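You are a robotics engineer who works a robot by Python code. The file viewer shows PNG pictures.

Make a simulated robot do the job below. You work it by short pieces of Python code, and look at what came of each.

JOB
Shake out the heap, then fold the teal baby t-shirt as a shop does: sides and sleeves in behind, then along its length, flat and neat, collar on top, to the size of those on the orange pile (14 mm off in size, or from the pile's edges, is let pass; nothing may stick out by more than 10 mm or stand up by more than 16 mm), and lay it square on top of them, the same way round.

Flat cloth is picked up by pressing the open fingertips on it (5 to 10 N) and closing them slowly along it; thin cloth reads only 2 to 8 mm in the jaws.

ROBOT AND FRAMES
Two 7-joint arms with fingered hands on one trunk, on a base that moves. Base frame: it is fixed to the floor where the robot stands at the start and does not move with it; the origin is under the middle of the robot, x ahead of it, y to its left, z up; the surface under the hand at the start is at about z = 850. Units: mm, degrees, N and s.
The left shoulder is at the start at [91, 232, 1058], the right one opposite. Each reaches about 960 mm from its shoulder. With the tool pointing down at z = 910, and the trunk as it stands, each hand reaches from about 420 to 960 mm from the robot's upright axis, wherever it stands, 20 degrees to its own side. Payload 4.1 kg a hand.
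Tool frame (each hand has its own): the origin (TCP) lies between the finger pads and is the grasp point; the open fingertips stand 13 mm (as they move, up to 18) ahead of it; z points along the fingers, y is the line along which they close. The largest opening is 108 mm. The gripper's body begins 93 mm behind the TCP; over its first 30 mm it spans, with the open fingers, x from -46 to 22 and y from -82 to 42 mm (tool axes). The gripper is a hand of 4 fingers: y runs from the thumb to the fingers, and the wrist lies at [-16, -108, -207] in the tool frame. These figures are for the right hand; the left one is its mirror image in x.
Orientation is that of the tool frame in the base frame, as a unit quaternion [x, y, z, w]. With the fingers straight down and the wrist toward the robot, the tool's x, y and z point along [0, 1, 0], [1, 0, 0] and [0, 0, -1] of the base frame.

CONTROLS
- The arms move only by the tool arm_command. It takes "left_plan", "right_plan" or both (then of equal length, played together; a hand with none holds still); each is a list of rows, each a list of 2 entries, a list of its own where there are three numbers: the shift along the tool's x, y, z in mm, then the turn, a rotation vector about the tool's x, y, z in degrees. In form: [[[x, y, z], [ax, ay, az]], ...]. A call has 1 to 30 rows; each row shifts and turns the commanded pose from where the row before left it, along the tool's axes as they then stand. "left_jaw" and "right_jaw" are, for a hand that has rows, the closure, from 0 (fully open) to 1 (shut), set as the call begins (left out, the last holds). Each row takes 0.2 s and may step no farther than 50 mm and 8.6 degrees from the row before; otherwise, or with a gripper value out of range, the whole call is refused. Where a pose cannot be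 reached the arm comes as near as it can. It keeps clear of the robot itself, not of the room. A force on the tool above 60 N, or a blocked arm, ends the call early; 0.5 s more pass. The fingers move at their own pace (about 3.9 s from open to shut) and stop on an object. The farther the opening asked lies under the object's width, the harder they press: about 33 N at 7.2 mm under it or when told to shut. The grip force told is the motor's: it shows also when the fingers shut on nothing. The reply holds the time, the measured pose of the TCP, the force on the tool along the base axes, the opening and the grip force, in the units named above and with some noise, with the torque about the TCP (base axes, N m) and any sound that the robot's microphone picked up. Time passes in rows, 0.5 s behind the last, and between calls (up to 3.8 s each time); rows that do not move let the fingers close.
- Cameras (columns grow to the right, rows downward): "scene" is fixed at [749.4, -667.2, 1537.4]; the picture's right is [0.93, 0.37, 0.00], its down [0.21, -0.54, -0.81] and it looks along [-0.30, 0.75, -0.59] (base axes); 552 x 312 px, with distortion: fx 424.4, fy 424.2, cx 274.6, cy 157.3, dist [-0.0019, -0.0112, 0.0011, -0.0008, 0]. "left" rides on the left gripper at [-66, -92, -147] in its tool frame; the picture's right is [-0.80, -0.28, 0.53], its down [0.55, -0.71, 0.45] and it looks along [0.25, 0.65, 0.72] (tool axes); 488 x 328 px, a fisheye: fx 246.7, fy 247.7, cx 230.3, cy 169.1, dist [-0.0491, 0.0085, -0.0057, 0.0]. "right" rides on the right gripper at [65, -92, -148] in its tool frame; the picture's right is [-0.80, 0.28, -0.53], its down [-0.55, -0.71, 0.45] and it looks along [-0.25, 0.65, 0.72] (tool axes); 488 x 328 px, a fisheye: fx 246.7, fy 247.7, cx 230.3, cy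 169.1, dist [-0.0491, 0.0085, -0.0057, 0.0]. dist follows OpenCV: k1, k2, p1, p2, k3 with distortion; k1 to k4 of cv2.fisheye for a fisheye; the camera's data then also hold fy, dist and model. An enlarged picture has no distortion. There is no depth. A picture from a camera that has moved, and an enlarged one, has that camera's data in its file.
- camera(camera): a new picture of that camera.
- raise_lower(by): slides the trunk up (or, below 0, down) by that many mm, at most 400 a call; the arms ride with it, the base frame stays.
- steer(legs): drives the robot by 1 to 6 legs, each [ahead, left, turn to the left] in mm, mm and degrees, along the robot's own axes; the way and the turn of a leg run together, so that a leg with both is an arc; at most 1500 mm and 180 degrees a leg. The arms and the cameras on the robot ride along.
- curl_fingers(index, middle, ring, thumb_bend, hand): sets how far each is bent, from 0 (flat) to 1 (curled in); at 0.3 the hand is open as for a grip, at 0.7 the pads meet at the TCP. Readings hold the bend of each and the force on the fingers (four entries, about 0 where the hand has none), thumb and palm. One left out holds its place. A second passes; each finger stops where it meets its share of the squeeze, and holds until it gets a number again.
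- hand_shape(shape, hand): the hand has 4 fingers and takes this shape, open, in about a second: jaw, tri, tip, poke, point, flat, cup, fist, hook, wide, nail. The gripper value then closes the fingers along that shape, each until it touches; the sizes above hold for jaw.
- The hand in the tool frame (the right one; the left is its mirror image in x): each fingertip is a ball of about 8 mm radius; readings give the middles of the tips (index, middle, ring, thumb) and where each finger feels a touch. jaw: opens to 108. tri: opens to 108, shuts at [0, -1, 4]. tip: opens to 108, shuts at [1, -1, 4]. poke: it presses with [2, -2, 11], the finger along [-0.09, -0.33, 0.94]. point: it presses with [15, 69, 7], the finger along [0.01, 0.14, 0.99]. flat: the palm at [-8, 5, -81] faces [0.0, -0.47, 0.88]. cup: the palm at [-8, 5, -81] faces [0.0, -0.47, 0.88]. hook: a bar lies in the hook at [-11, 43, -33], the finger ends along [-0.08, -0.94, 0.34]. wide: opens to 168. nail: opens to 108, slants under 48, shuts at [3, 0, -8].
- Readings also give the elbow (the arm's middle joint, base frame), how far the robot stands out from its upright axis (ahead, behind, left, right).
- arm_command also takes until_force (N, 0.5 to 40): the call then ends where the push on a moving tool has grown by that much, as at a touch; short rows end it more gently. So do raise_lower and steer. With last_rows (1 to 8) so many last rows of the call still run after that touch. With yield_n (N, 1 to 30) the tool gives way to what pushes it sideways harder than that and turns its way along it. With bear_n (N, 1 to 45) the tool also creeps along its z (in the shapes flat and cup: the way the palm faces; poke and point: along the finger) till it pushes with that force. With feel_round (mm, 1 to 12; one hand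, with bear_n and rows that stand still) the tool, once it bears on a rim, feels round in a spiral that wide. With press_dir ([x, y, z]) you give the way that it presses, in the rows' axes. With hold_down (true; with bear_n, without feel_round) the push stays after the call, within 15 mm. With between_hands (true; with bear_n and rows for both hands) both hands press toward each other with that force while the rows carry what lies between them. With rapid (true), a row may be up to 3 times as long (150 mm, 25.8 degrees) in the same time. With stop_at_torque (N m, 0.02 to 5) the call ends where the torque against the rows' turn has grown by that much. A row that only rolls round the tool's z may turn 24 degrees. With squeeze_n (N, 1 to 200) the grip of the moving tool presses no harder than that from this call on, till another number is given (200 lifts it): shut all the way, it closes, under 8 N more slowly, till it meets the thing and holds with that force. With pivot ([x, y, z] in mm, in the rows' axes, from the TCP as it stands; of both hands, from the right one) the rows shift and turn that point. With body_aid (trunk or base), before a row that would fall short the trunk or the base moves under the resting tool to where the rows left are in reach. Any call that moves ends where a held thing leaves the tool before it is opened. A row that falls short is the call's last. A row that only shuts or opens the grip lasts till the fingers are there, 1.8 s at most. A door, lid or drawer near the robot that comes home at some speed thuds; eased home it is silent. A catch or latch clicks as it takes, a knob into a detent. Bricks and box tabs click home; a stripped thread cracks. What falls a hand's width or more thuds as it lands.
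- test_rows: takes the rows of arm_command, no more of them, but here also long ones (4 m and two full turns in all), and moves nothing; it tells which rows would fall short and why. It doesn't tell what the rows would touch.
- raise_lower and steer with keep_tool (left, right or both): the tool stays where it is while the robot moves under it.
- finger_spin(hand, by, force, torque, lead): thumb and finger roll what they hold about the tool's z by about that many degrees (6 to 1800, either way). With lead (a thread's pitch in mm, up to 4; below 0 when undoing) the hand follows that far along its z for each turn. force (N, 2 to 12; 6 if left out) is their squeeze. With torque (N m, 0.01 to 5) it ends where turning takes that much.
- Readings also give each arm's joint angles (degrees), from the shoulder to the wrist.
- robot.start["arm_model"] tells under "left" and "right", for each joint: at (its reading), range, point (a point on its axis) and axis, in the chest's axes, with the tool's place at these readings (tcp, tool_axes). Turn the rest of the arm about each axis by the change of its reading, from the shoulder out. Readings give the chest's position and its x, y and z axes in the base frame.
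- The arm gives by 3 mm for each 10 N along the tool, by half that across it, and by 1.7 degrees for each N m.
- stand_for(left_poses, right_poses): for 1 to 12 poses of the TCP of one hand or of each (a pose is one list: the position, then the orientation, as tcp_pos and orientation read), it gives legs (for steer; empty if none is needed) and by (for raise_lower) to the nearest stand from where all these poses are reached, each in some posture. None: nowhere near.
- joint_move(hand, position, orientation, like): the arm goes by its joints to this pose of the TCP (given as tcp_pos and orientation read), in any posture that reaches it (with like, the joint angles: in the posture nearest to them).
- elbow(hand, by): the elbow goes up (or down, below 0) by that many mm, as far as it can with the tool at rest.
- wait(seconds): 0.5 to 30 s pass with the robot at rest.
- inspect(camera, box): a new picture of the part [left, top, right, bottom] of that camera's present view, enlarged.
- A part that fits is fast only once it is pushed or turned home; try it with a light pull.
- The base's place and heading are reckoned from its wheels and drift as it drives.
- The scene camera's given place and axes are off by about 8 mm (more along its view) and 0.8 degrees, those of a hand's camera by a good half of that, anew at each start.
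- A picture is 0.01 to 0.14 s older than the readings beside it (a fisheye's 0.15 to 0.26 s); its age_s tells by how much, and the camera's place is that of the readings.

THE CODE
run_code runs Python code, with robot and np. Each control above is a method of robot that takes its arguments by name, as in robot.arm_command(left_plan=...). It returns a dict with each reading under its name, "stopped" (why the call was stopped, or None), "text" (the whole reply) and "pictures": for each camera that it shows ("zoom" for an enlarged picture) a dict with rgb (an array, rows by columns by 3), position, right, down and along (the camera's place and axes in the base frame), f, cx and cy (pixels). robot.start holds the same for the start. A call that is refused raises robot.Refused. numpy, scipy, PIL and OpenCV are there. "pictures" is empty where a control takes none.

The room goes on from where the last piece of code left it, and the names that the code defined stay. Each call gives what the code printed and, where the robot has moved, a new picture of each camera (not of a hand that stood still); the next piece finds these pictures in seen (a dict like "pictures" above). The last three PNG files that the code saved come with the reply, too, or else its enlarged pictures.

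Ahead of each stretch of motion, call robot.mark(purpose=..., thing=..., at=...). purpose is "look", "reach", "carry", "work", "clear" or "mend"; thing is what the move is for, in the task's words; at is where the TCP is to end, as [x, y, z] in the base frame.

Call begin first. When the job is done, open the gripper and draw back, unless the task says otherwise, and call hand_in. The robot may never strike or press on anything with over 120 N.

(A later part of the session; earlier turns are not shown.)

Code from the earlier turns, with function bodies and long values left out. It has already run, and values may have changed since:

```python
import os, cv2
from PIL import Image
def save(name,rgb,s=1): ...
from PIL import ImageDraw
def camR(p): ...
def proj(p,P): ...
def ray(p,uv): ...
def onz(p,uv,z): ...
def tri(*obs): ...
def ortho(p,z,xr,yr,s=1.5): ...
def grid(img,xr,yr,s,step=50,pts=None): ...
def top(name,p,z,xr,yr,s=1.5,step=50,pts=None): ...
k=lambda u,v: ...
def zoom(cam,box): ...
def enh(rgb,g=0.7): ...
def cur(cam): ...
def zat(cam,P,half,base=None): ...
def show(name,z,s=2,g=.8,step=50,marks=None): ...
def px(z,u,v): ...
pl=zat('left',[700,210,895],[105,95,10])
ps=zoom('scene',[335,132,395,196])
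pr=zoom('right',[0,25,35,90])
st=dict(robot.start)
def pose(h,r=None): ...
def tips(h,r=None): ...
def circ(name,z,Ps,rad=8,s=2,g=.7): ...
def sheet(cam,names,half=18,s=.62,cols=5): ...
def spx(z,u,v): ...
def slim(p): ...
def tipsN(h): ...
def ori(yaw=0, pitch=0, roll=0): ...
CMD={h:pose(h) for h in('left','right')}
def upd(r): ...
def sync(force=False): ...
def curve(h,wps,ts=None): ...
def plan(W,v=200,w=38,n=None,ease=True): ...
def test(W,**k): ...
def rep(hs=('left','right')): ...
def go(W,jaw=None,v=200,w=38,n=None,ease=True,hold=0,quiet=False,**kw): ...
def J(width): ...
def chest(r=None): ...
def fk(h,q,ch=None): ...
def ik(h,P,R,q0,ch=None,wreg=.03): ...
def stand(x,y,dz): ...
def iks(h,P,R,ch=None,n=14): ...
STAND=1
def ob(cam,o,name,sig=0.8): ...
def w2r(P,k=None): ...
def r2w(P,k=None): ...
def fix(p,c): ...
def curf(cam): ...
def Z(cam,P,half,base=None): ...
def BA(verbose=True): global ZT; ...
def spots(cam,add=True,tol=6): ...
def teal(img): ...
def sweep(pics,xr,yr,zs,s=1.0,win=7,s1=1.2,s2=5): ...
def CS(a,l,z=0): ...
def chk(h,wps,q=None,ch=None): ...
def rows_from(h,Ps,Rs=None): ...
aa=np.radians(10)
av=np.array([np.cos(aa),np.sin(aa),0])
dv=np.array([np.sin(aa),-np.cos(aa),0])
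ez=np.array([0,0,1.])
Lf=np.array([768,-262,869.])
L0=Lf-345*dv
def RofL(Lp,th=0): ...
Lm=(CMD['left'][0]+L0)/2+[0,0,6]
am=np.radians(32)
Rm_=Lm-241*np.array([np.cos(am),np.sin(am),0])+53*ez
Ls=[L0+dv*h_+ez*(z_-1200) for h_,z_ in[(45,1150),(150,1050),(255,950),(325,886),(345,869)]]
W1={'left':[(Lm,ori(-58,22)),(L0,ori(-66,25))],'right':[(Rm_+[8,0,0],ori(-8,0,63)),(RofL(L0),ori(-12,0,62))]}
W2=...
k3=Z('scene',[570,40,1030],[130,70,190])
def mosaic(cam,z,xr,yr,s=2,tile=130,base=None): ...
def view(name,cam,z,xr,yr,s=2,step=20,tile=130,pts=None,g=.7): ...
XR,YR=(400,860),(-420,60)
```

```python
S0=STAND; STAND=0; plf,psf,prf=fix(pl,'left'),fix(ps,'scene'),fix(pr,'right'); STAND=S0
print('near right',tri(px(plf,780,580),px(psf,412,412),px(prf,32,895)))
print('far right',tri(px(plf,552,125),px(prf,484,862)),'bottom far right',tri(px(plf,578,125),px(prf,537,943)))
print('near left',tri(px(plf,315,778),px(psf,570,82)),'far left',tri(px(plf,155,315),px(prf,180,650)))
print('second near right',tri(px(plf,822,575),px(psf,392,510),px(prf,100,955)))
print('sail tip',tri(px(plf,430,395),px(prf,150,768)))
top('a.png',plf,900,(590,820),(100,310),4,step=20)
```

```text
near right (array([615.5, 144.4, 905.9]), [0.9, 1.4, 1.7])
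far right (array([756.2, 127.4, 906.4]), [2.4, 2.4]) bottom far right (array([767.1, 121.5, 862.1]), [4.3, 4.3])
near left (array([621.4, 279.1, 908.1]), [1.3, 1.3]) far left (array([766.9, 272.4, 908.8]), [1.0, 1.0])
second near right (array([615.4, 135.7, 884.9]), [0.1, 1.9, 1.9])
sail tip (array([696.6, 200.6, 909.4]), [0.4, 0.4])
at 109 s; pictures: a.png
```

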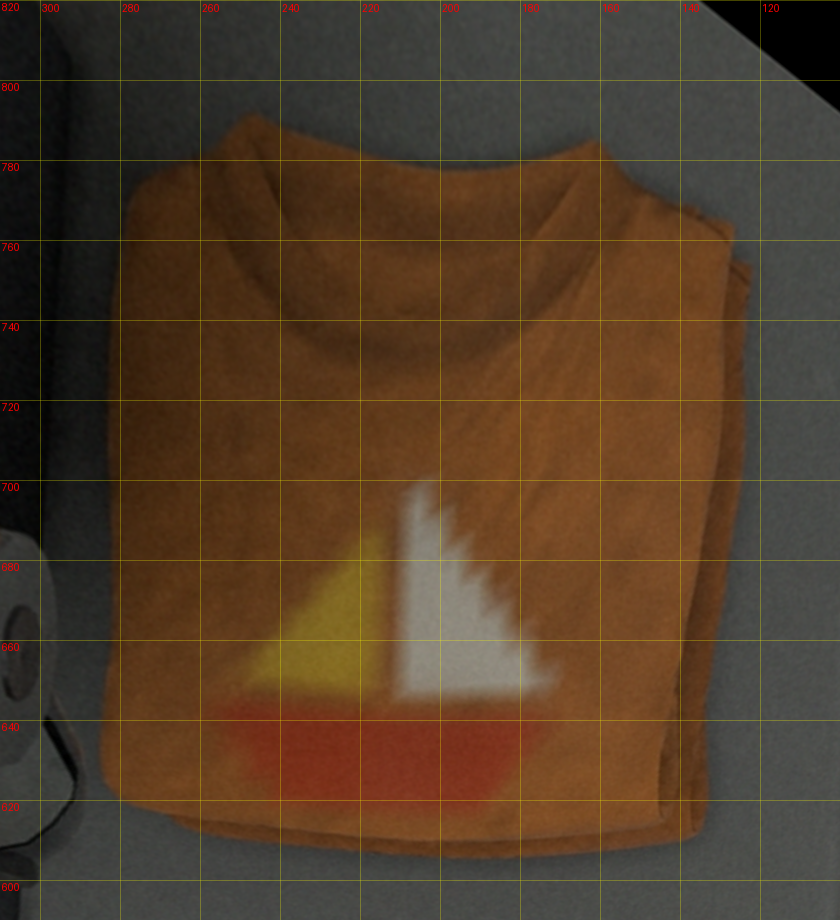

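```python
O=np.array([460,-171.5,0]); th=np.radians(-8); U=np.array([np.cos(th),np.sin(th),0]); V=np.array([np.sin(th),-np.cos(th),0])
def SP(u,v,z): return O+u*U+v*V+[0,0,z]
def UV(P): d=np.array(P,float)-O; return (round(float(d@U),1),round(float(d@V),1),round(float(P[2]),1))
print(UV(pose('left')[0]),UV(pose('right')[0]))
robot.mark(purpose='clear',thing='teal t-shirt, hem',at=[765,-225,925])
Pl=CMD['left'][0]
r=go({'left':[(Pl+[0,0,3],None)]},n=2,hold=3,jaw={'left':J(30)},quiet=True)
r=go({'left':[(Pl+[0,4,30],None),(np.array([765,-225,930.]),ori(-58,15))]},v=90)
k1=Z('right',[760,-240,865],[50,60,20]); show('a.png',k1,2,.6)
k2=Z('left',[750,-245,860],[55,45,10]); show('b.png',k2,2,.6)
view('c.png','right',858,(540,860),(-380,-60),3,20,160)
```

```text
(318.0, 47.9, 870.0) (101.2, 159.6, 902.4)
["left joints allow a turn about the tool's z of: [0.0, 0.0]"]
t 113.1 err {'left': 1.4}
left [ 764.5 -224.2  931. ] F [0.2, -0.2, -1.0] w 32.1 g 0.1 ff [0.0, 0.0, 0.0, 0.0, 0.1, 0.1] elb [438.0, 144.0, 1175.0] q [83, 29, -84, 72, 90, -26, 1]
["left joints allow a turn about the tool's z of: [0.0, 0.0]"]
at 113 s; pictures: scene, left, a.png, b.png, c.png
```

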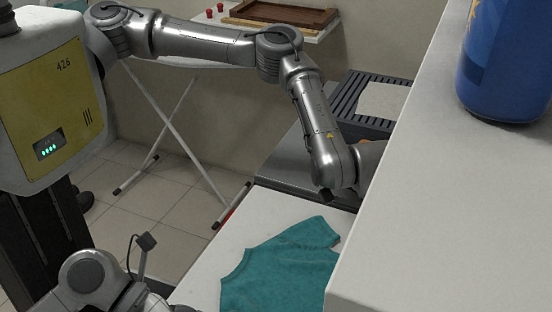

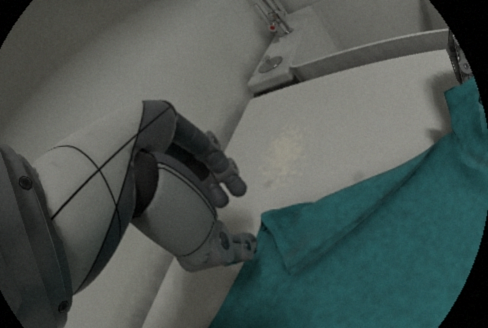

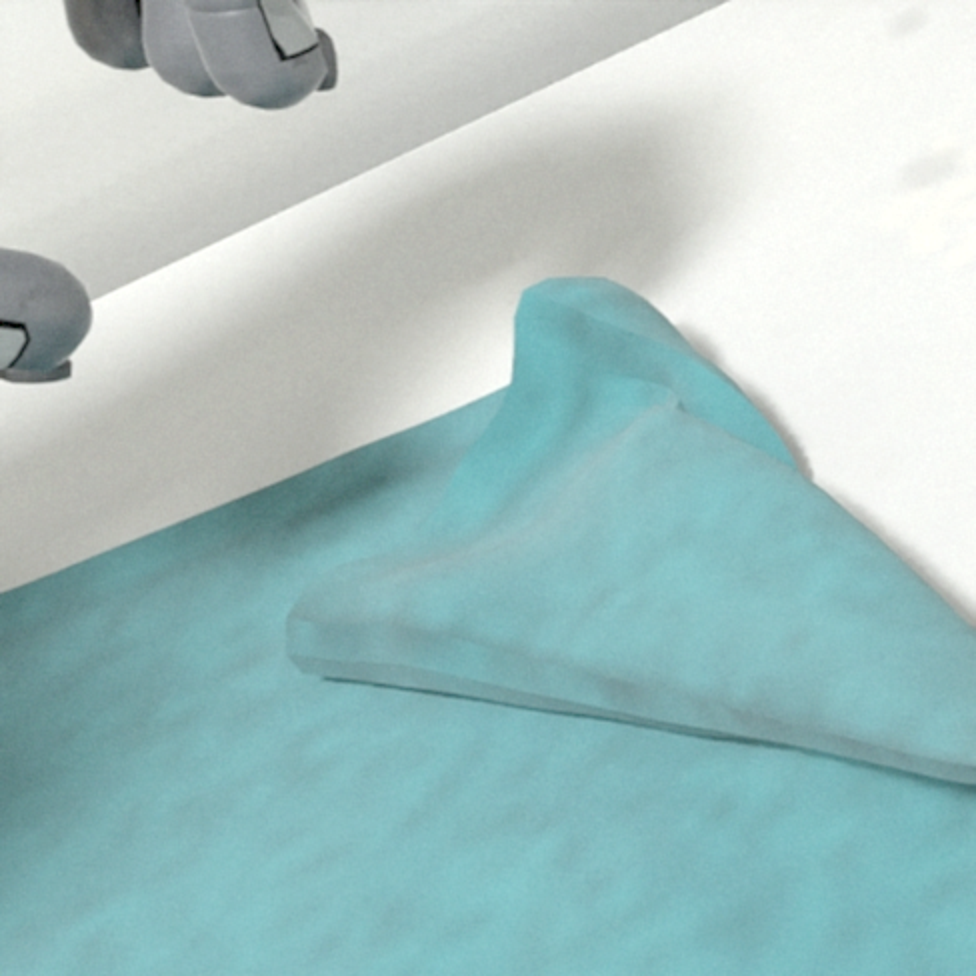

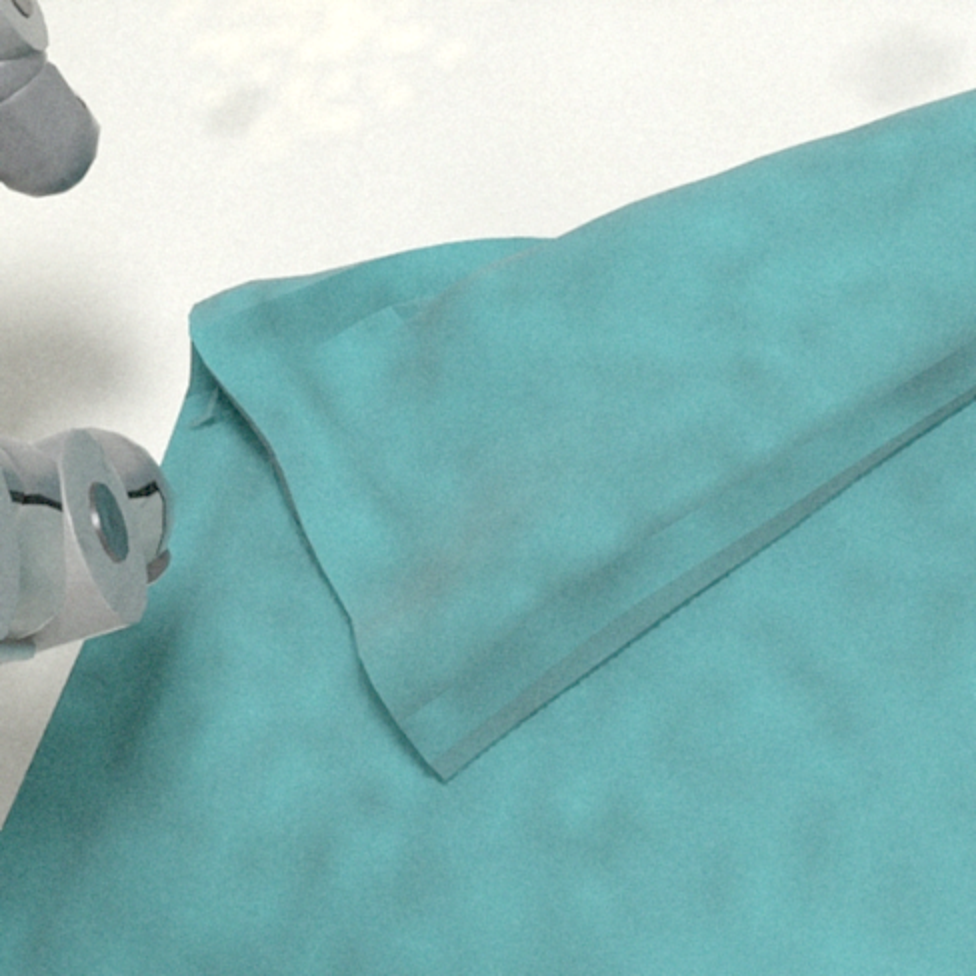

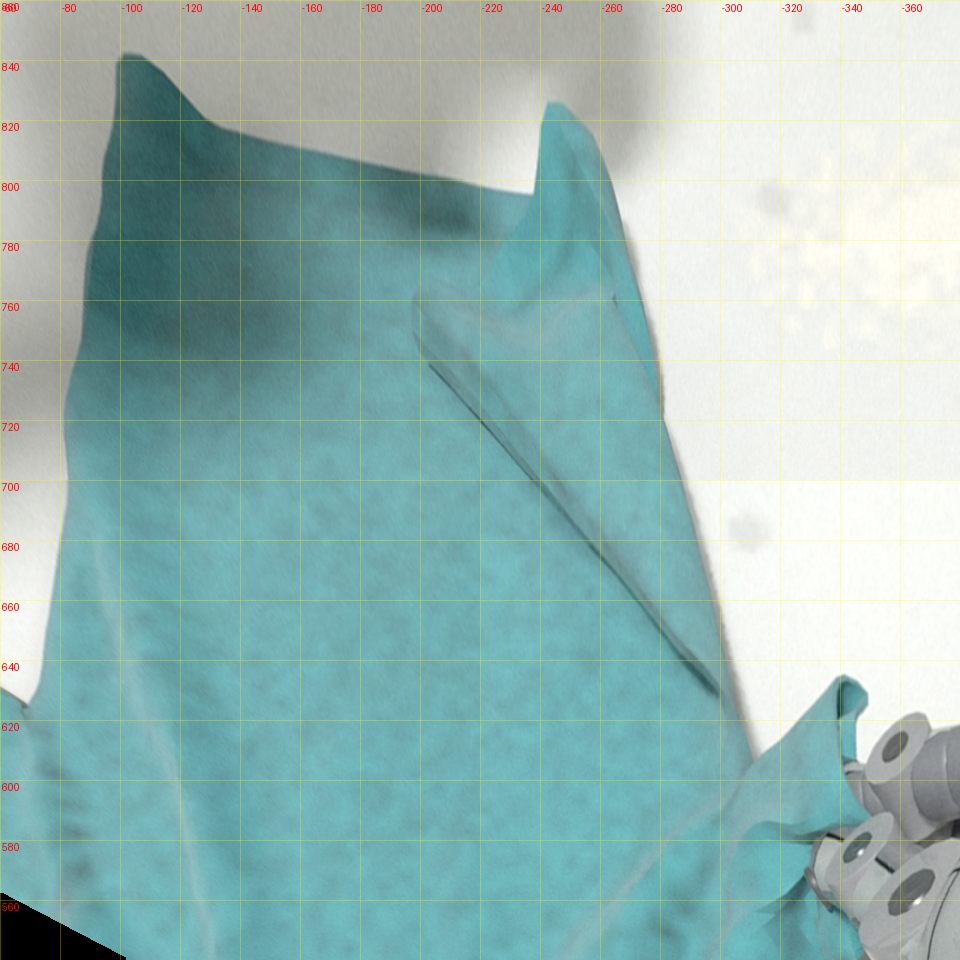

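```python
for n,o in dict(cb=(px(k1,305,672),px(k2,445,780)),ct=(px(k1,292,618),px(k2,400,722)),c2=(px(k1,350,562),px(k2,352,630)),tab=(px(k1,525,290),px(k2,192,318)),kink=(px(k1,678,402),px(k2,400,312))).items():
    P,e=tri(*o); print(n,P,e,UV(P))
kk=Z('left',[740,-225,860],[45,45,5]); kr=Z('right',[740,-225,862],[50,45,12])
Hh,Cc=sweep([kk,kr],(690,800),(-280,-170),np.arange(850,885,1.),win=5,s1=1,s2=4)
ys=list(range(-180,-271,-10)); print('    ',ys)
for x in range(790,699,-10): print(x,' '.join('%3d/%d'%(Hh[800-x,-170-y],min(9,max(0,Cc[800-x,-170-y]*10))) for y in ys))
top('a.png',k2,860,(690,810),(-300,-170),7,step=10)
```

```text
cb [ 742.3 -200.4  857.8] [0.3, 0.3] (283.6, -10.7, 857.8)
ct [ 745.  -203.9  865.7] [0.1, 0.1] (286.7, -7.6, 865.7)
c2 [ 752.9 -213.8  866. ] [0.8, 0.8] (295.9, 1.1, 866.0)
tab [ 781.  -253.5  879.4] [0.6, 0.6] (329.3, 36.5, 879.4)
kink [ 759.  -265.7  859.6] [0.1, 0.1] (309.2, 51.7, 859.6)
     [-180, -190, -200, -210, -220, -230, -240, -250, -260, -270]
790 856/5 876/3 856/5 856/9 856/5 857/3 869/4 878/6 878/6 873/5
780 856/7 855/8 855/8 855/9 855/7 869/5 852/5 853/5 879/6 867/7
770 855/9 856/7 857/5 856/6 857/3 850/6 861/5 879/7 864/7 863/8
760 855/9 855/5 884/5 883/4 850/3 860/5 860/7 861/5 864/6 863/8
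750 855/9 855/7 865/5 865/4 852/5 860/6 860/6 883/4 853/3 861/6
740 855/9 855/8 855/8 852/7 866/7 850/5 868/5 884/3 868/3 868/2
730 855/9 855/9 855/9 854/9 868/8 868/8 868/5 866/4 869/6 882/5
720 855/4 855/9 855/9 855/9 854/9 869/9 868/7 867/8 868/6 869/5
710 871/3 855/8 855/9 855/9 855/9 855/9 867/8 867/8 868/6 870/5
700 872/8 855/6 855/9 855/9 855/9 855/9 867/8 868/8 868/7 852/2
at 113 s; pictures: a.png
```

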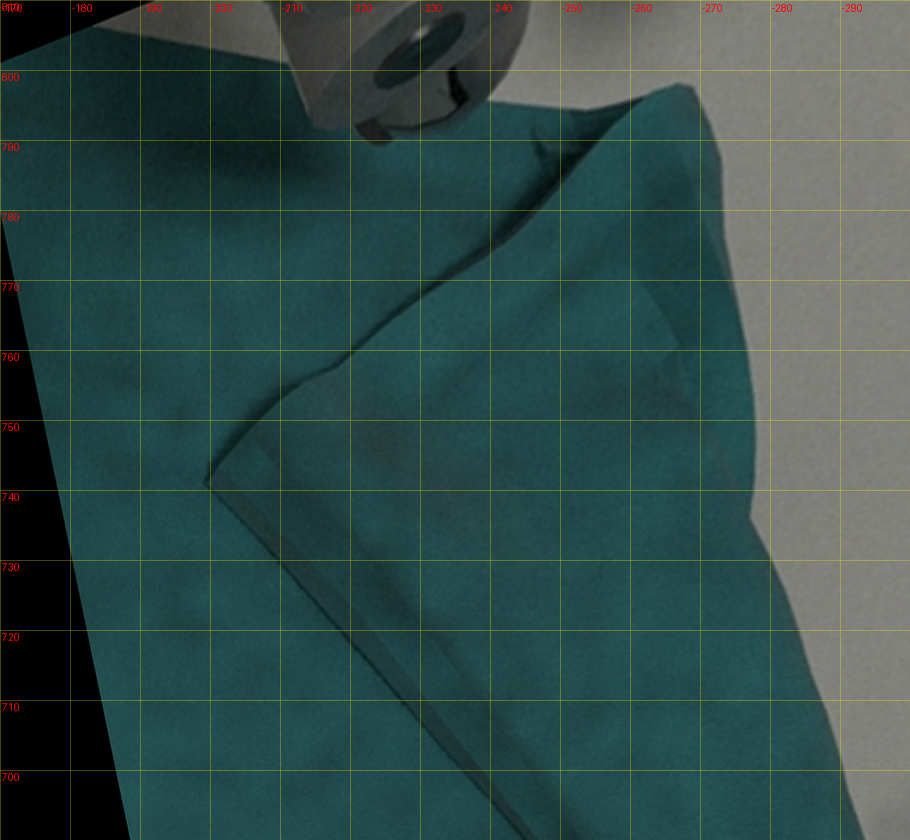

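```python
print(st['left_fingertips'])
RC=ori(-50,5); yh=np.array([np.cos(np.radians(-50)),np.sin(np.radians(-50)),0]); Pc=np.array([734,-224,870.5])
robot.mark(purpose='reach',thing='teal t-shirt, hem corner on the right',at=Pc.tolist())
r=go({'left':[(Pc+[0,0,22]-2*yh,RC),(Pc,RC)]},v=60,hold=1)
print(tips('left').round(1))
k1=Z('right',[735,-225,865],[40,40,15]); show('a.png',k1,1.6,.6)
k2=Z('left',[735,-225,860],[35,35,10]); show('b.png',k2,1.6,.6)
```

```text
[[-7.8, 23.3, 3.8], [10.3, 23.3, 4.3], [26.9, 22.5, -0.2], [0.7, -23.7, 3.1]]
t 115.3 err {'left': 1.6}
left [ 733.4 -223.2  871.7] F [0.1, 0.9, -1.4] w 32.1 g 0.1 ff [0.0, 0.0, 0.0, 0.0, 0.0, 0.0] elb [440.0, 130.0, 1169.0] q [84, 27, -93, 76, 73, -29, 28]
["left joints allow a turn about the tool's z of: [0.0, -110.0]"]
[[ 742.6 -246.2  870. ]
 [ 756.5 -234.6  869.5]
 [ 768.4 -223.   873.8]
 [ 718.9 -204.9  866.5]]
at 115 s; pictures: scene, left, a.png, b.png
```

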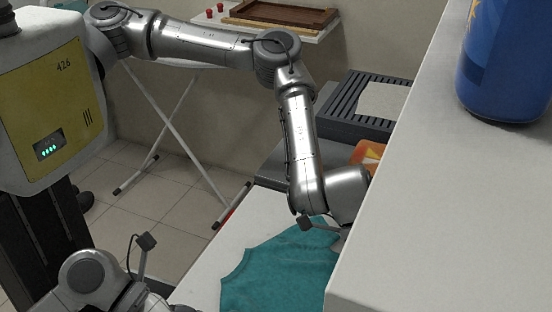

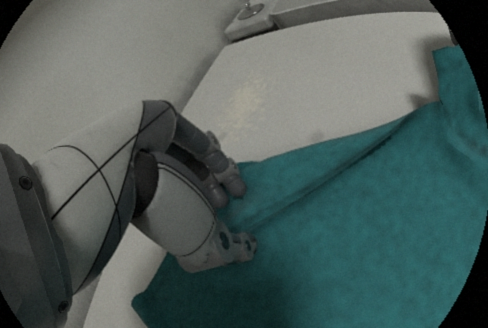

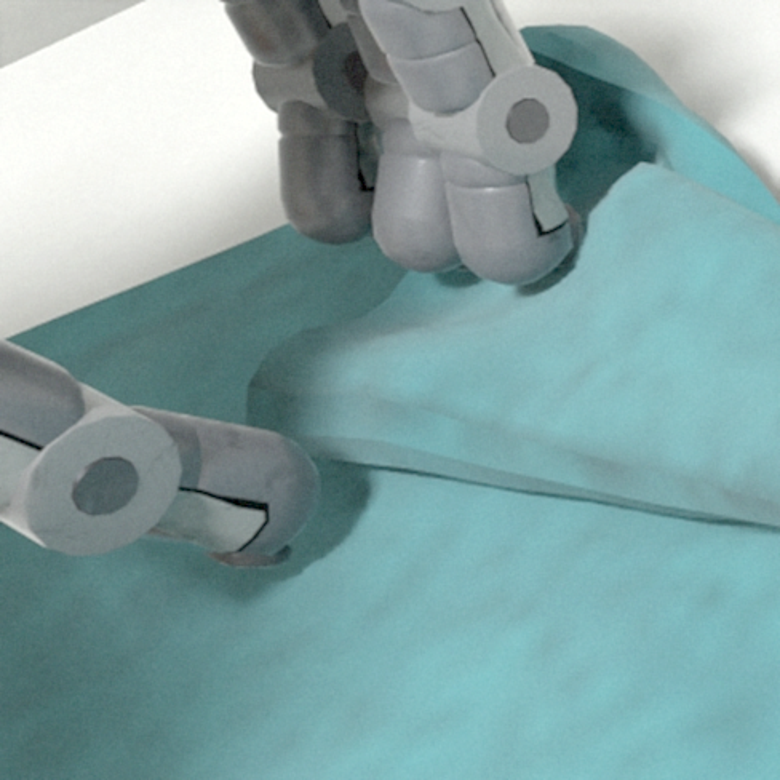

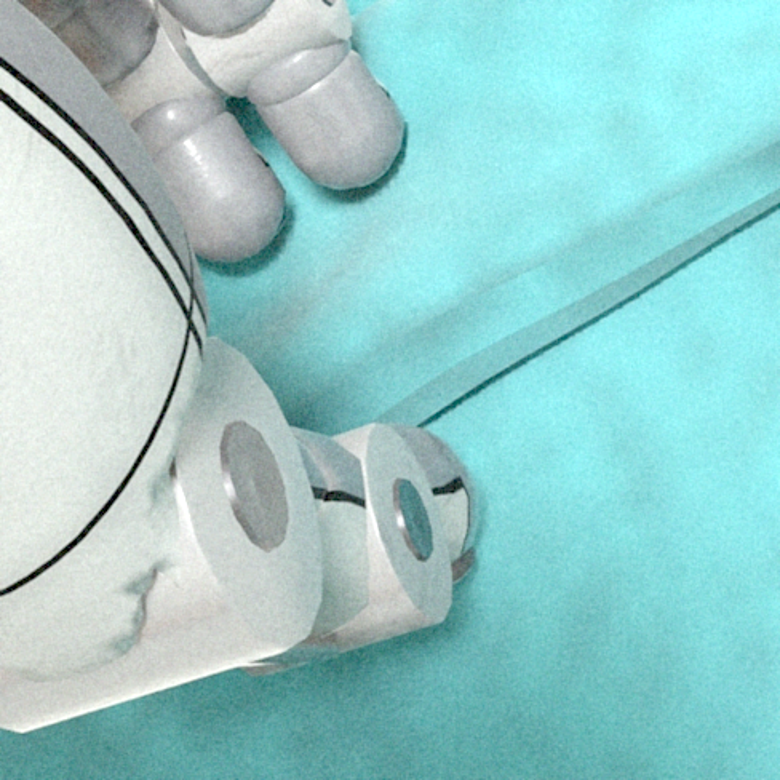

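```python
Ps=[Pc+[0,0,-2.5]+yh*a for a in(1,3,5,7,9,10,10,10)]
rl,el_=rows_from('left',Ps); r=upd(robot.arm_command(left_plan=rl,left_jaw=1.0)); CMD['left']=el_; print(r['stopped']); rep(['left'])
k1=Z('right',[738,-230,865],[40,40,15]); show('a.png',k1,1.6,.6)
k2=Z('left',[738,-230,860],[35,35,10]); show('b.png',k2,1.6,.6)
```

```text
None
left [ 739.6 -231.3  869.3] F [-0.4, 2.0, -0.7] w 0.0 g 33.2 ff [0.0, 0.0, 0.0, 0.0, 0.0, 0.0] elb [441.0, 117.0, 1166.0] q [84, 25, -93, 73, 75, -29, 26]
at 118 s; pictures: scene, left, a.png, b.png
```

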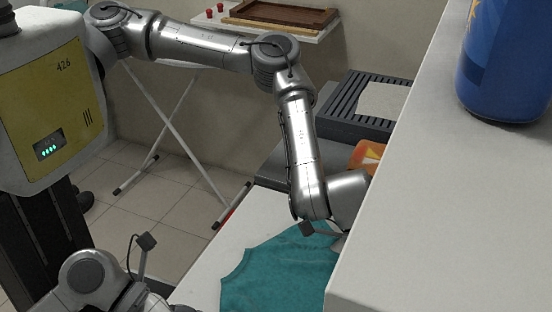

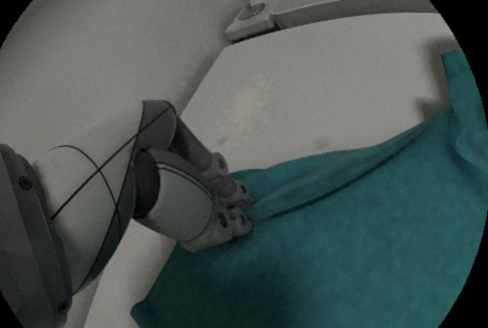

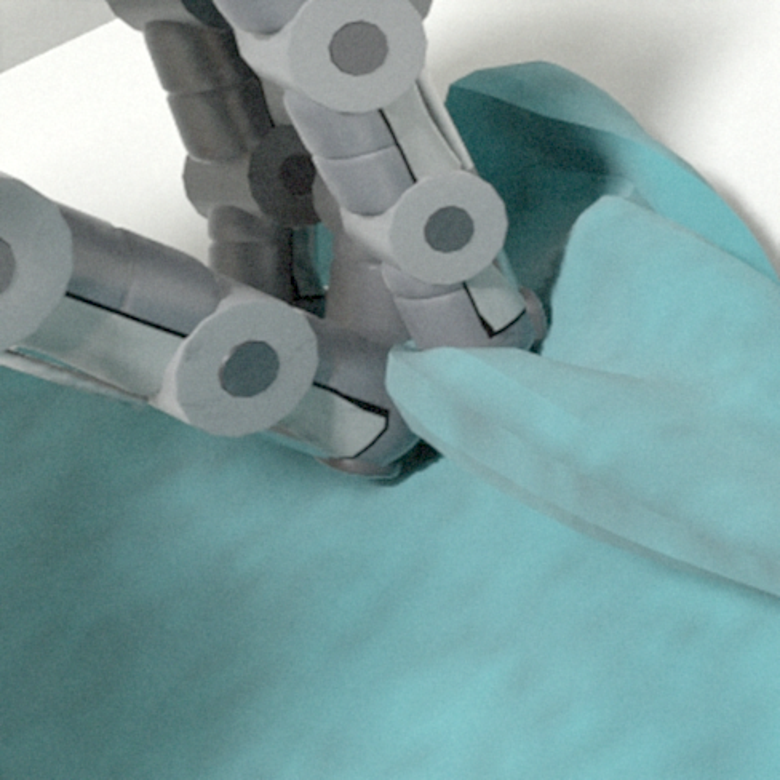

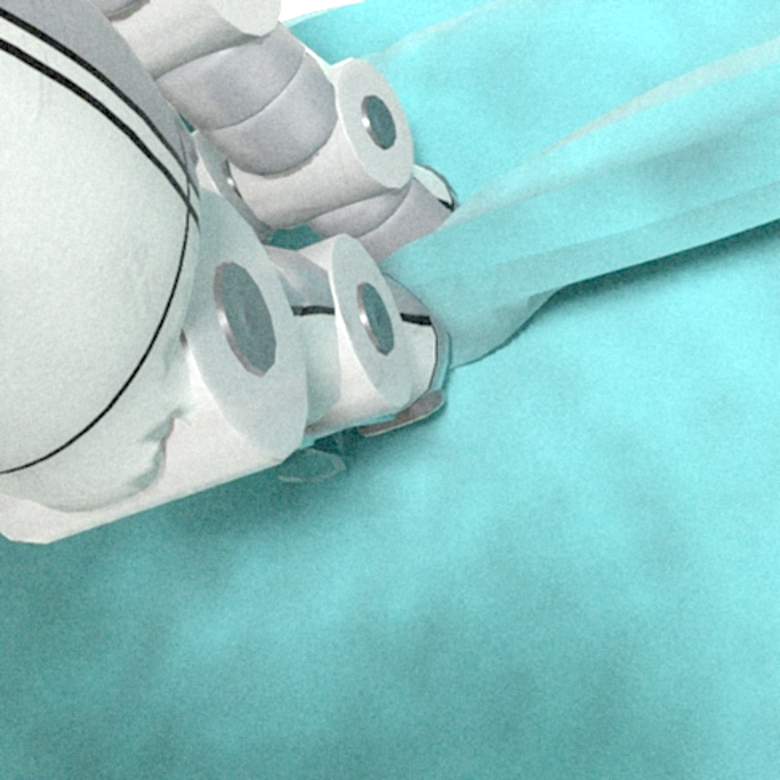

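```python
def viewS(name,cam,z,ur,vr,s=2.5,tile=140,g=.7,lines=(-75,0,75),pics=None,step=25):
    # top view in shirt axes: u up, v to the right
    C=np.array([SP(u,v,0) for u in ur for v in vr]); xr=(C[:,0].min()-2,C[:,0].max()+2); yr=(C[:,1].min()-2,C[:,1].max()+2)
    o=mosaic(cam,z,xr,yr,s,tile) if pics is None else ortho(pics,z,xr,yr,s)
    us=np.arange(ur[1],ur[0],-1/s); vs=np.arange(vr[0],vr[1],1/s); Uu,Vv=np.meshgrid(us,vs,indexing='ij'); Xw=O[0]+Uu*U[0]+Vv*V[0]; Yw=O[1]+Uu*U[1]+Vv*V[1]
    o=cv2.remap(o,((yr[1]-Yw)*s).astype(np.float32),((xr[1]-Xw)*s).astype(np.float32),cv2.INTER_LINEAR)
    im=Image.fromarray(enh(o,g)); d=ImageDraw.Draw(im,'RGBA')
    for u in range(int(np.ceil(ur[0]/step))*step,int(ur[1])+1,step): y=(ur[1]-u)*s; d.line([(0,y),(im.width,y)],fill=(255,255,0,60)); d.text((2,y+1),str(u),fill=(255,0,0,255))
    for v in range(int(np.ceil(vr[0]/step))*step,int(vr[1])+1,step): x=(v-vr[0])*s; d.line([(x,0),(x,im.height)],fill=(255,0,0,130) if v in lines else (255,255,0,60)); d.text((x+2,2),str(v),fill=(255,0,0,255))
    if name: im.save(name)
    return o
viewS('a.png','scene',856,(-25,200),(-235,150),3); viewS('b.png','right',856,(50,380),(-235,180),2.5)
print(UV(pose('left')[0]),UV(pose('right')[0]))
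```

```text
(285.2, 20.3, 869.3) (101.0, 159.9, 902.4)
at 120 s; pictures: a.png, b.png
```

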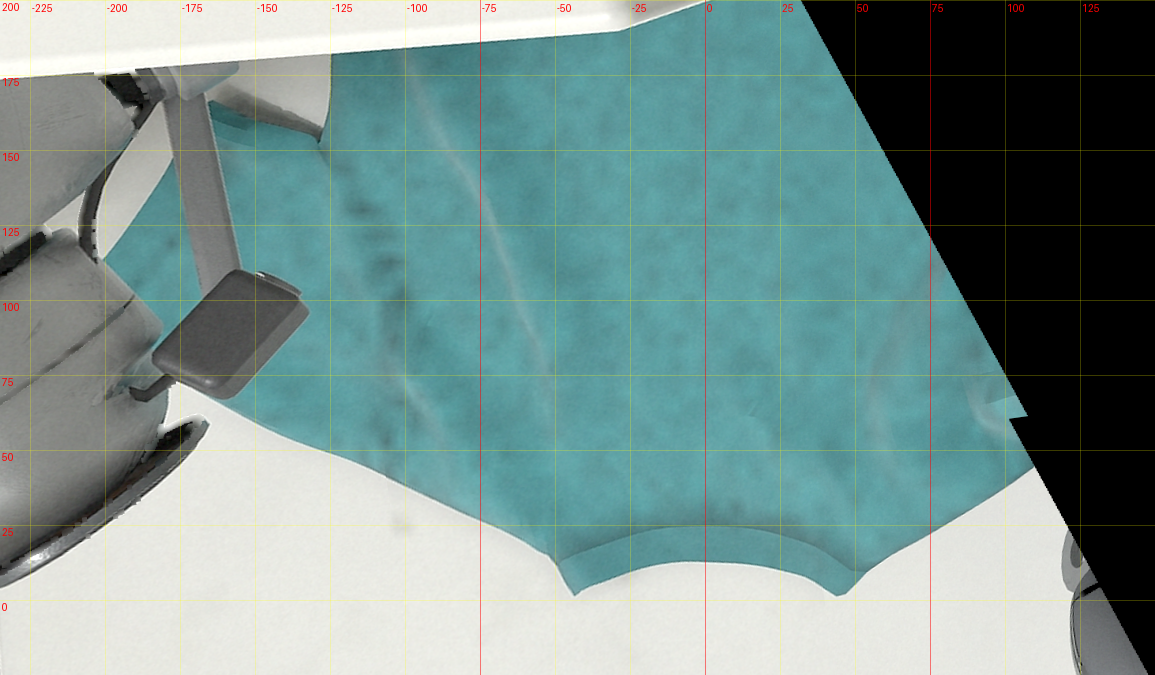

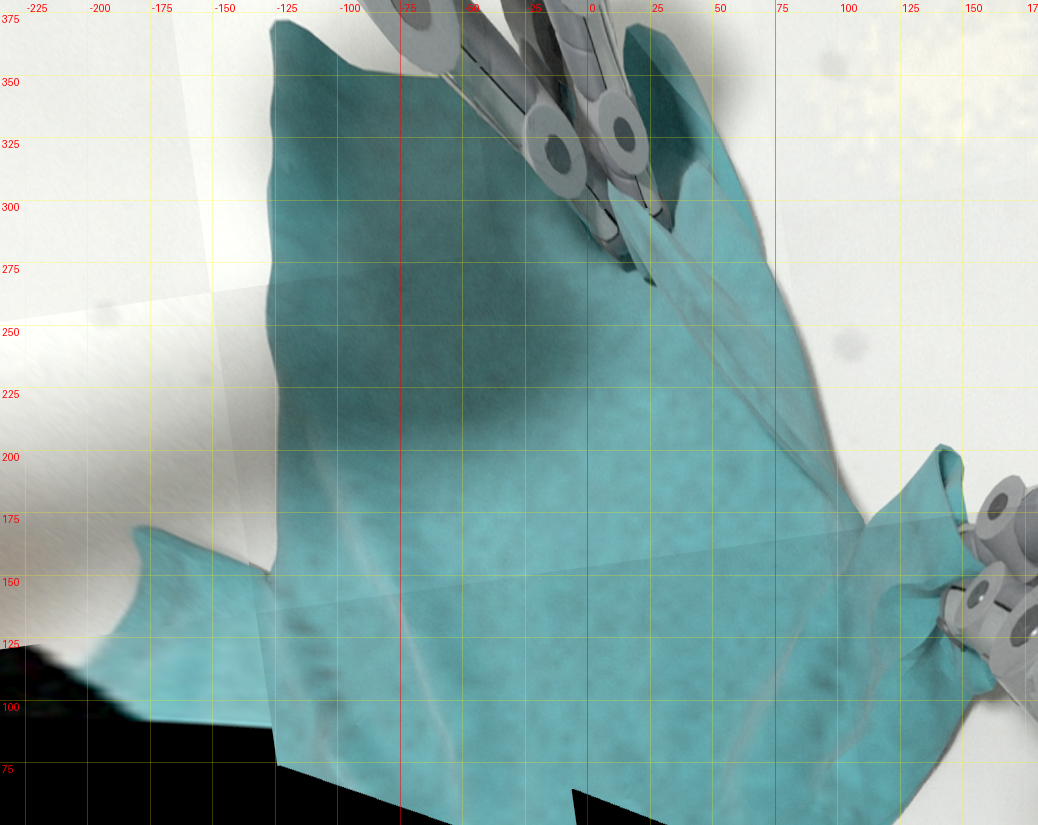

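```python
def foldA(yw,pt,rl_):
    Lw=[(SP(298,45,892),ori(-55,5)),(SP(320,82,892),ori(-62,5)),(SP(324,101,881),ori(-66,3))]
    Rw=[(SP(103,161,902),CMD['right'][1]),(SP(106,163,896),CMD['right'][1]),(SP(108,164,893),CMD['right'][1])]
    Lw2=[(SP(324,92,888),ori(-68,4)),(SP(324,76,894),ori(-72,6)),(SP(324,58,889),ori(-76,10)),(SP(323,46,873),ori(-78,12))]
    Rw2=[(SP(108,135,925),ori(-45,0,48)),(SP(108,82,944),ori((yw-45)/2,pt/3,(rl_+50)/2)),(SP(108,25,924),ori(yw+5,pt*.8,rl_+4)),(SP(108,-12,882),ori(yw,pt,rl_))]
    return {'left':Lw,'right':Rw},{'left':Lw2,'right':Rw2}
for c in[(-60,10,30),(-70,15,30),(-80,10,35),(-60,25,30)]:
    Wa,Wb=foldA(*c); print(c); test({h:Wa[h]+Wb[h] for h in Wa},v=80,w=20); chk('right',Wb['right'][-1:])
chk('left',Wa['left']+Wb['left'])
```

```text
(-60, 10, 30)
21 rows: left hand would fall short: row 7 (row 7: the arm is stretched; short by 8.0 mm and 2.0 degrees; the last pose is in reach with the trunk moved by -50.0 mm; with body_aid the robot looks for a place from which the rows are in reach)
left fingertips at the last pose, as now bent (base frame): [[765.0, -267.0, 870.0], [783.0, -261.0, 870.0], [800.0, -256.0, 874.0], [771.0, -256.0, 868.0]]
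right fingertips at the last pose, as now bent (base frame): [[580.0, -174.0, 882.0], [566.0, -182.0, 872.0], [548.0, -187.0, 868.0], [570.0, -170.0, 878.0]]
   right [ 569 -175  882] [  24  -10  -40   98  -47 -106  102] e 0.1 mg 9 elb [ 207. -296.  846.]
(-70, 15, 30)
22 rows: left hand would fall short: row 7 (row 7: the arm is stretched; short by 9.0 mm and 2.0 degrees; the last pose is in reach with the trunk moved by -50.0 mm; with body_aid the robot looks for a place from which the rows are in reach)
right hand would fall short: row 21, 22 (row 21: the arm would meet the robot's body; short by 4.0 mm and 1.0 degrees; the last pose is in reach with the trunk moved by 50.0 mm; with body_aid the robot looks for a place from which the rows are in reach)
left fingertips at the last pose, as now bent (base frame): [[765.0, -267.0, 869.0], [783.0, -261.0, 870.0], [799.0, -256.0, 874.0], [771.0, -256.0, 868.0]]
right fingertips at the last pose, as now bent (base fra
   right [ 569 -175  882] [  26  -15  -37   88  -57 -110  109] e 0.1 mg 5 elb [ 210. -260.  859.]
(-80, 10, 35)
23 rows: left hand would fall short: row 7 (row 7: the arm is stretched; short by 8.0 mm and 2.0 degrees; the last pose is in reach with the trunk moved by -50.0 mm; with body_aid the robot looks for a place from which the rows are in reach)
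right hand would fall short: row 21, 22, 23 (row 21: the arm would meet the robot's body; short by 15.0 mm and 2.0 degrees; the last pose is in reach with the trunk moved by 100.0 mm; with body_aid the robot looks for a place from which the rows are in reach)
left fingertips at the last pose, as now bent (base frame): [[765.0, -268.0, 869.0], [783.0, -262.0, 870.0], [800.0, -256.0, 873.0], [771.0, -256.0, 868.0]]
right fingertips at the last pose, as now bent (ba
   right [ 569 -175  882] [  26  -17  -36   86  -58 -111  118] e 0.1 mg 4 elb [ 209. -250.  863.]
(-60, 25, 30)
22 rows: left hand would fall short: row 7 (row 7: the arm is stretched; short by 8.0 mm and 2.0 degrees; the last pose is in reach with the trunk moved by -50.0 mm; with body_aid the robot looks for a place from which the rows are in reach)
left fingertips at the last pose, as now bent (base frame): [[765.0, -267.0, 869.0], [783.0, -261.0, 870.0], [800.0, -256.0, 873.0], [771.0, -256.0, 868.0]]
right fingertips at the last pose, as now bent (base frame): [[580.0, -175.0, 883.0], [566.0, -183.0, 873.0], [548.0, -187.0, 867.0], [571.0, -171.0, 877.0]]
   right [ 569 -175  882] [  24  -12  -42   88  -62 -106  107] e 0.1 mg 9 elb [ 203. -279.  849.]
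   left [ 749 -258  892] [ 84  20 -86  64  86 -34   8] e 0.0 mg 43 elb [ 444.   84. 1162.]
   left [ 765 -297  892] [ 84   8 -73  41  97 -44 -20] e 0.1 mg 31 elb [ 433.    3. 1142.]
   left [ 767 -317  881] [ 85  -3 -59  21  92 -50 -36] e 6.4 mg 19 elb [ 411.  -65. 1138.]
   left [ 768 -308  888] [ 85  -2 -55  21  91 -52 -40] e 5.0 mg 19 elb [ 414.  -59. 1141.]
   left [ 770 -292  894] [ 84  -1 -49  21  91 -55 -47] e 4.5 mg 19 elb [ 419.  -46. 1142.]
   left [ 773 -274  889] [ 82   1 -42  21  92 -58 -56] e 4.6 mg 19 elb [ 423.  -30. 1134.]
   left [ 773 -262  873] [ 79   2 -38  21  91 -58 -62] e 6.3 mg 19 elb [ 424.  -20. 1122.]
at 120 s; pictures: scene
```

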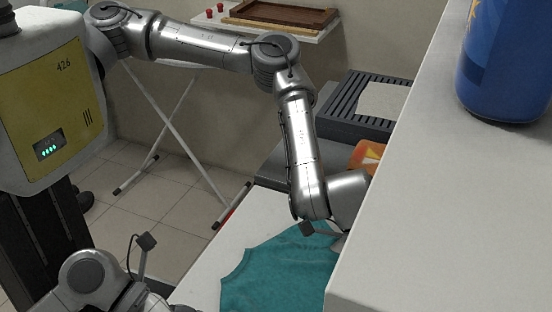

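```python
Wa,Wb=foldA(-60,20,30)
Wa['left']=[(SP(298,45,892),ori(-52,7)),(SP(319,80,892),ori(-55,10)),(SP(323,99,881),ori(-57,12))]
Wb['left']=[(SP(324,91,888),ori(-60,12)),(SP(324,76,894),ori(-64,13)),(SP(324,59,889),ori(-68,15)),(SP(323,47,875),ori(-70,16))]
WF={h:Wa[h]+Wb[h] for h in Wa}; test(WF,v=70,w=18)
robot.mark(purpose='work',thing='teal t-shirt: fold the right side and sleeve in',at=SP(108,-12,882).tolist())
r=go(WF,v=70,w=18,hold=1)
viewS('a.png','scene',858,(-25,200),(-135,150),3)
k1=Z('right',[SP(100,40,860),SP(330,40,860)],[30,60,15]); show('b.png',k1,2,.6)
k2=Z('left',[SP(150,40,860),SP(330,40,860)],[30,50,10]); show('c.png',k2,2,.6)
```

```text
24 rows: every row is in reach
left fingertips at the last pose, as now bent (base frame): [[766.0, -270.0, 872.0], [783.0, -261.0, 872.0], [799.0, -253.0, 876.0], [770.0, -257.0, 870.0]]
right fingertips at the last pose, as now bent (base frame): [[580.0, -174.0, 883.0], [566.0, -183.0, 873.0], [548.0, -187.0, 867.0], [571.0, -171.0, 877.0]]
t 126.5 err {'left': 1.1, 'right': 1.4}
left [ 773.3 -262.4  875.9] F [0.3, 1.2, -0.3] w 0.0 g 33.0 ff [0.0, 0.0, 0.0, 0.0, 0.1, 0.0] elb [434.0, 58.0, 1114.0] q [77, 14, -65, 45, 108, -41, -43]
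right [ 568.4 -174.5  880.6] F [-2.0, -0.7, -1.4] w 0.0 g 32.8 ff [0.0, 0.0, 0.1, 0.0, 0.1, 0.1] elb [246.0, -329.0, 860.0] q [30, -3, -51, 94, -45, -115, 113]
["left joints allow a turn about the tool's z of: [0.0, 0.0]", "right joints allow a turn about the tool's z of: [0.0, -200.0]"]
at 127 s; pictures: scene, right, left, a.png, b.png, c.png
```

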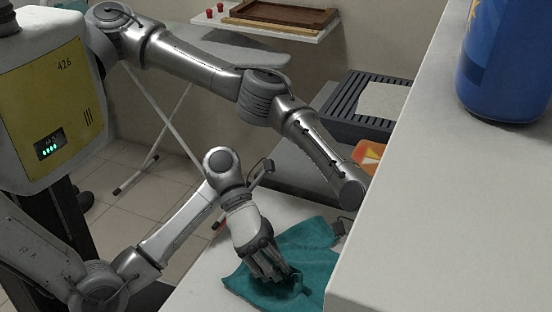

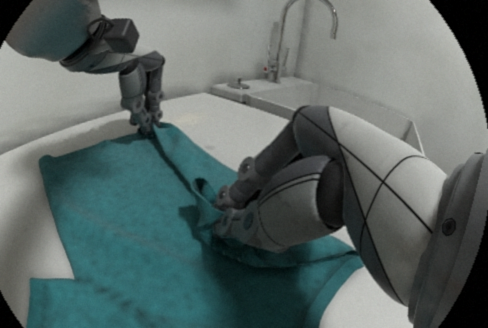

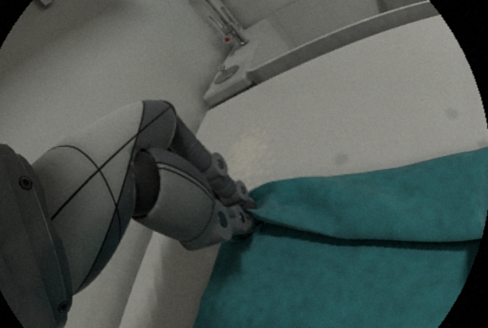

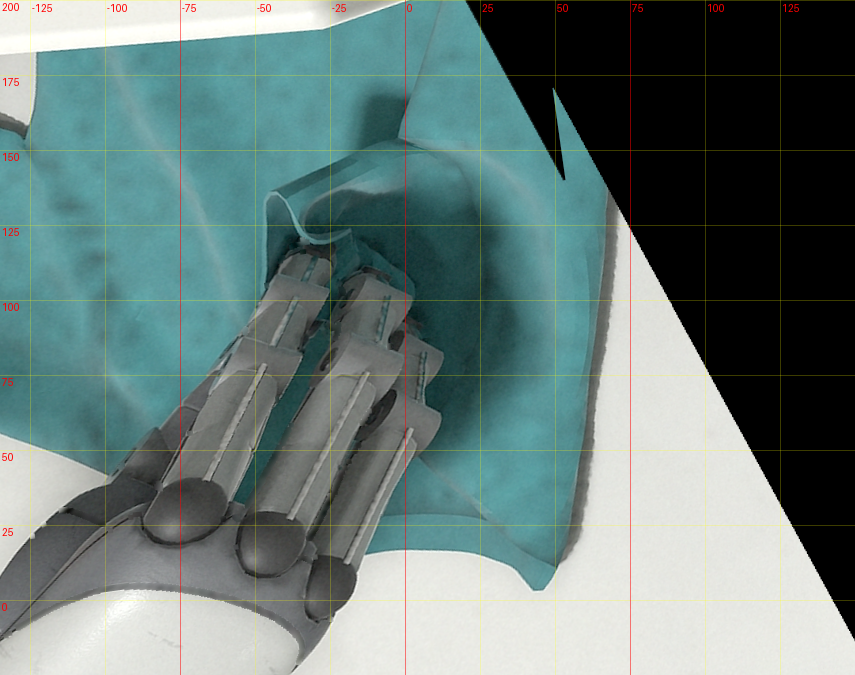

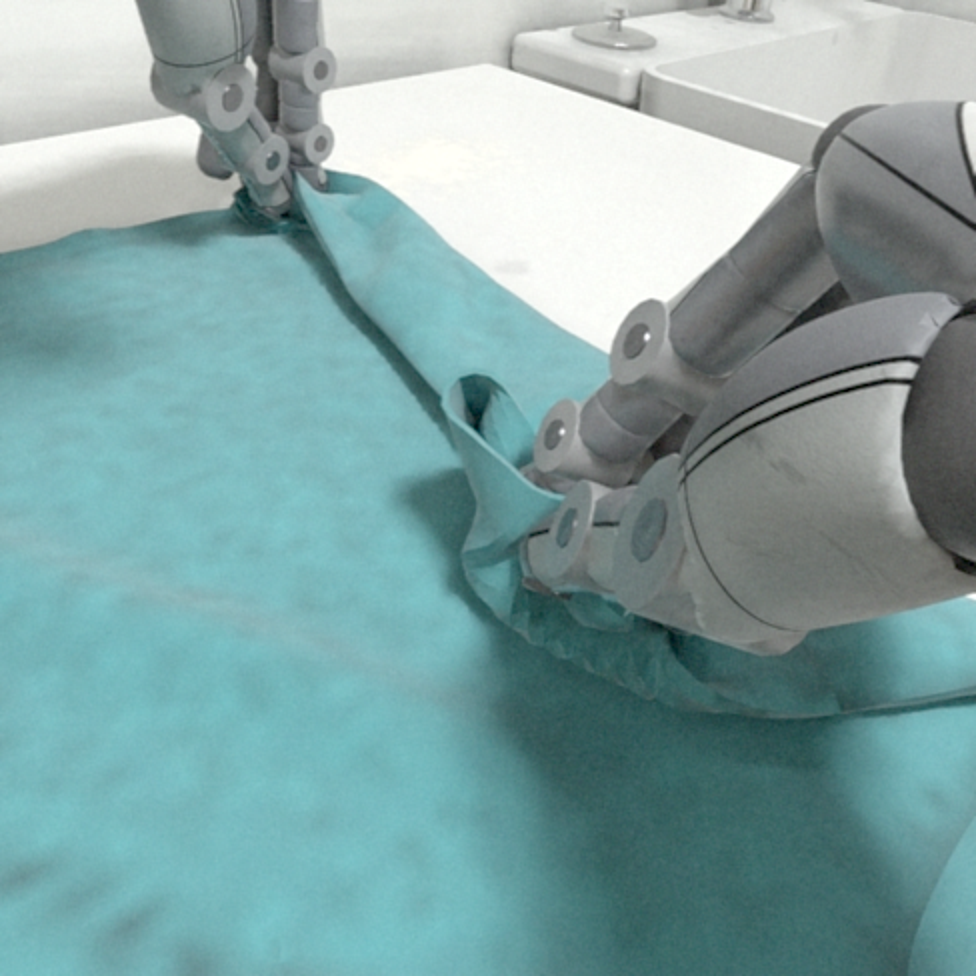

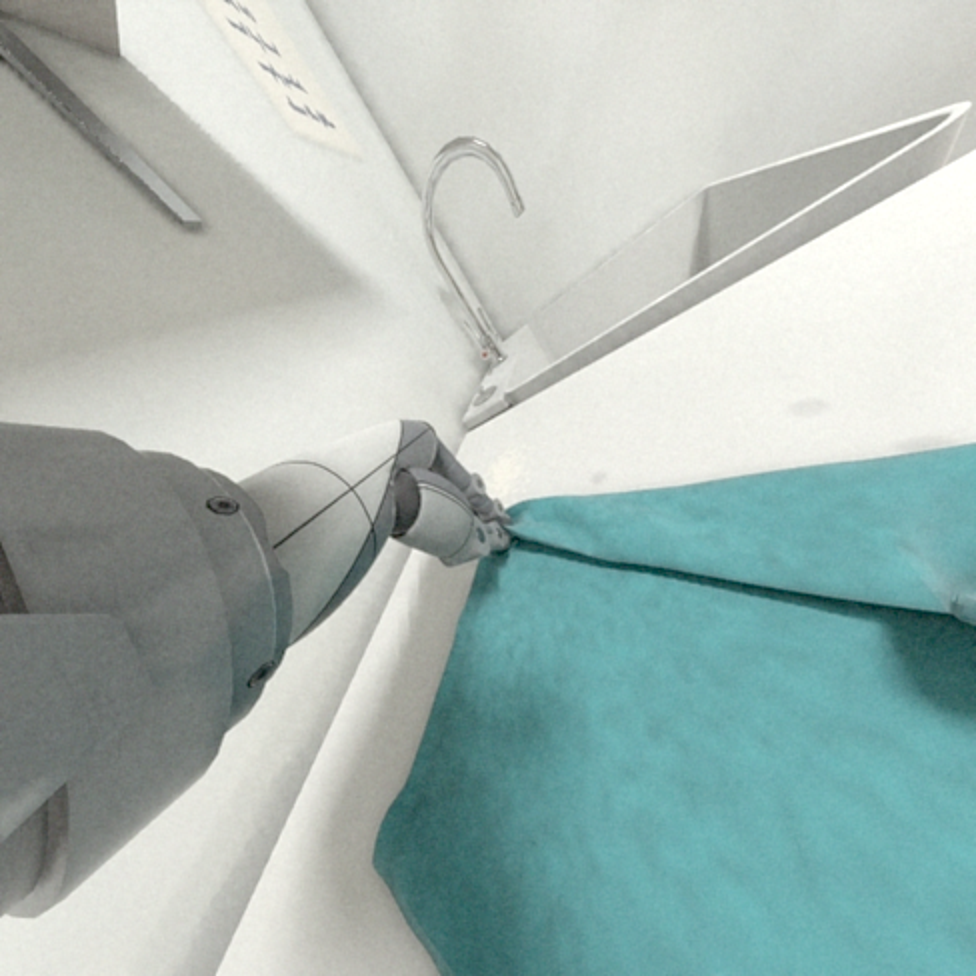

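```python
viewS('a.png','left',860,(100,370),(-60,130),3.5,tile=90); viewS('b.png','right',860,(-10,370),(-140,130),2.5)
```

```text
at 127 s; pictures: a.png, b.png
```

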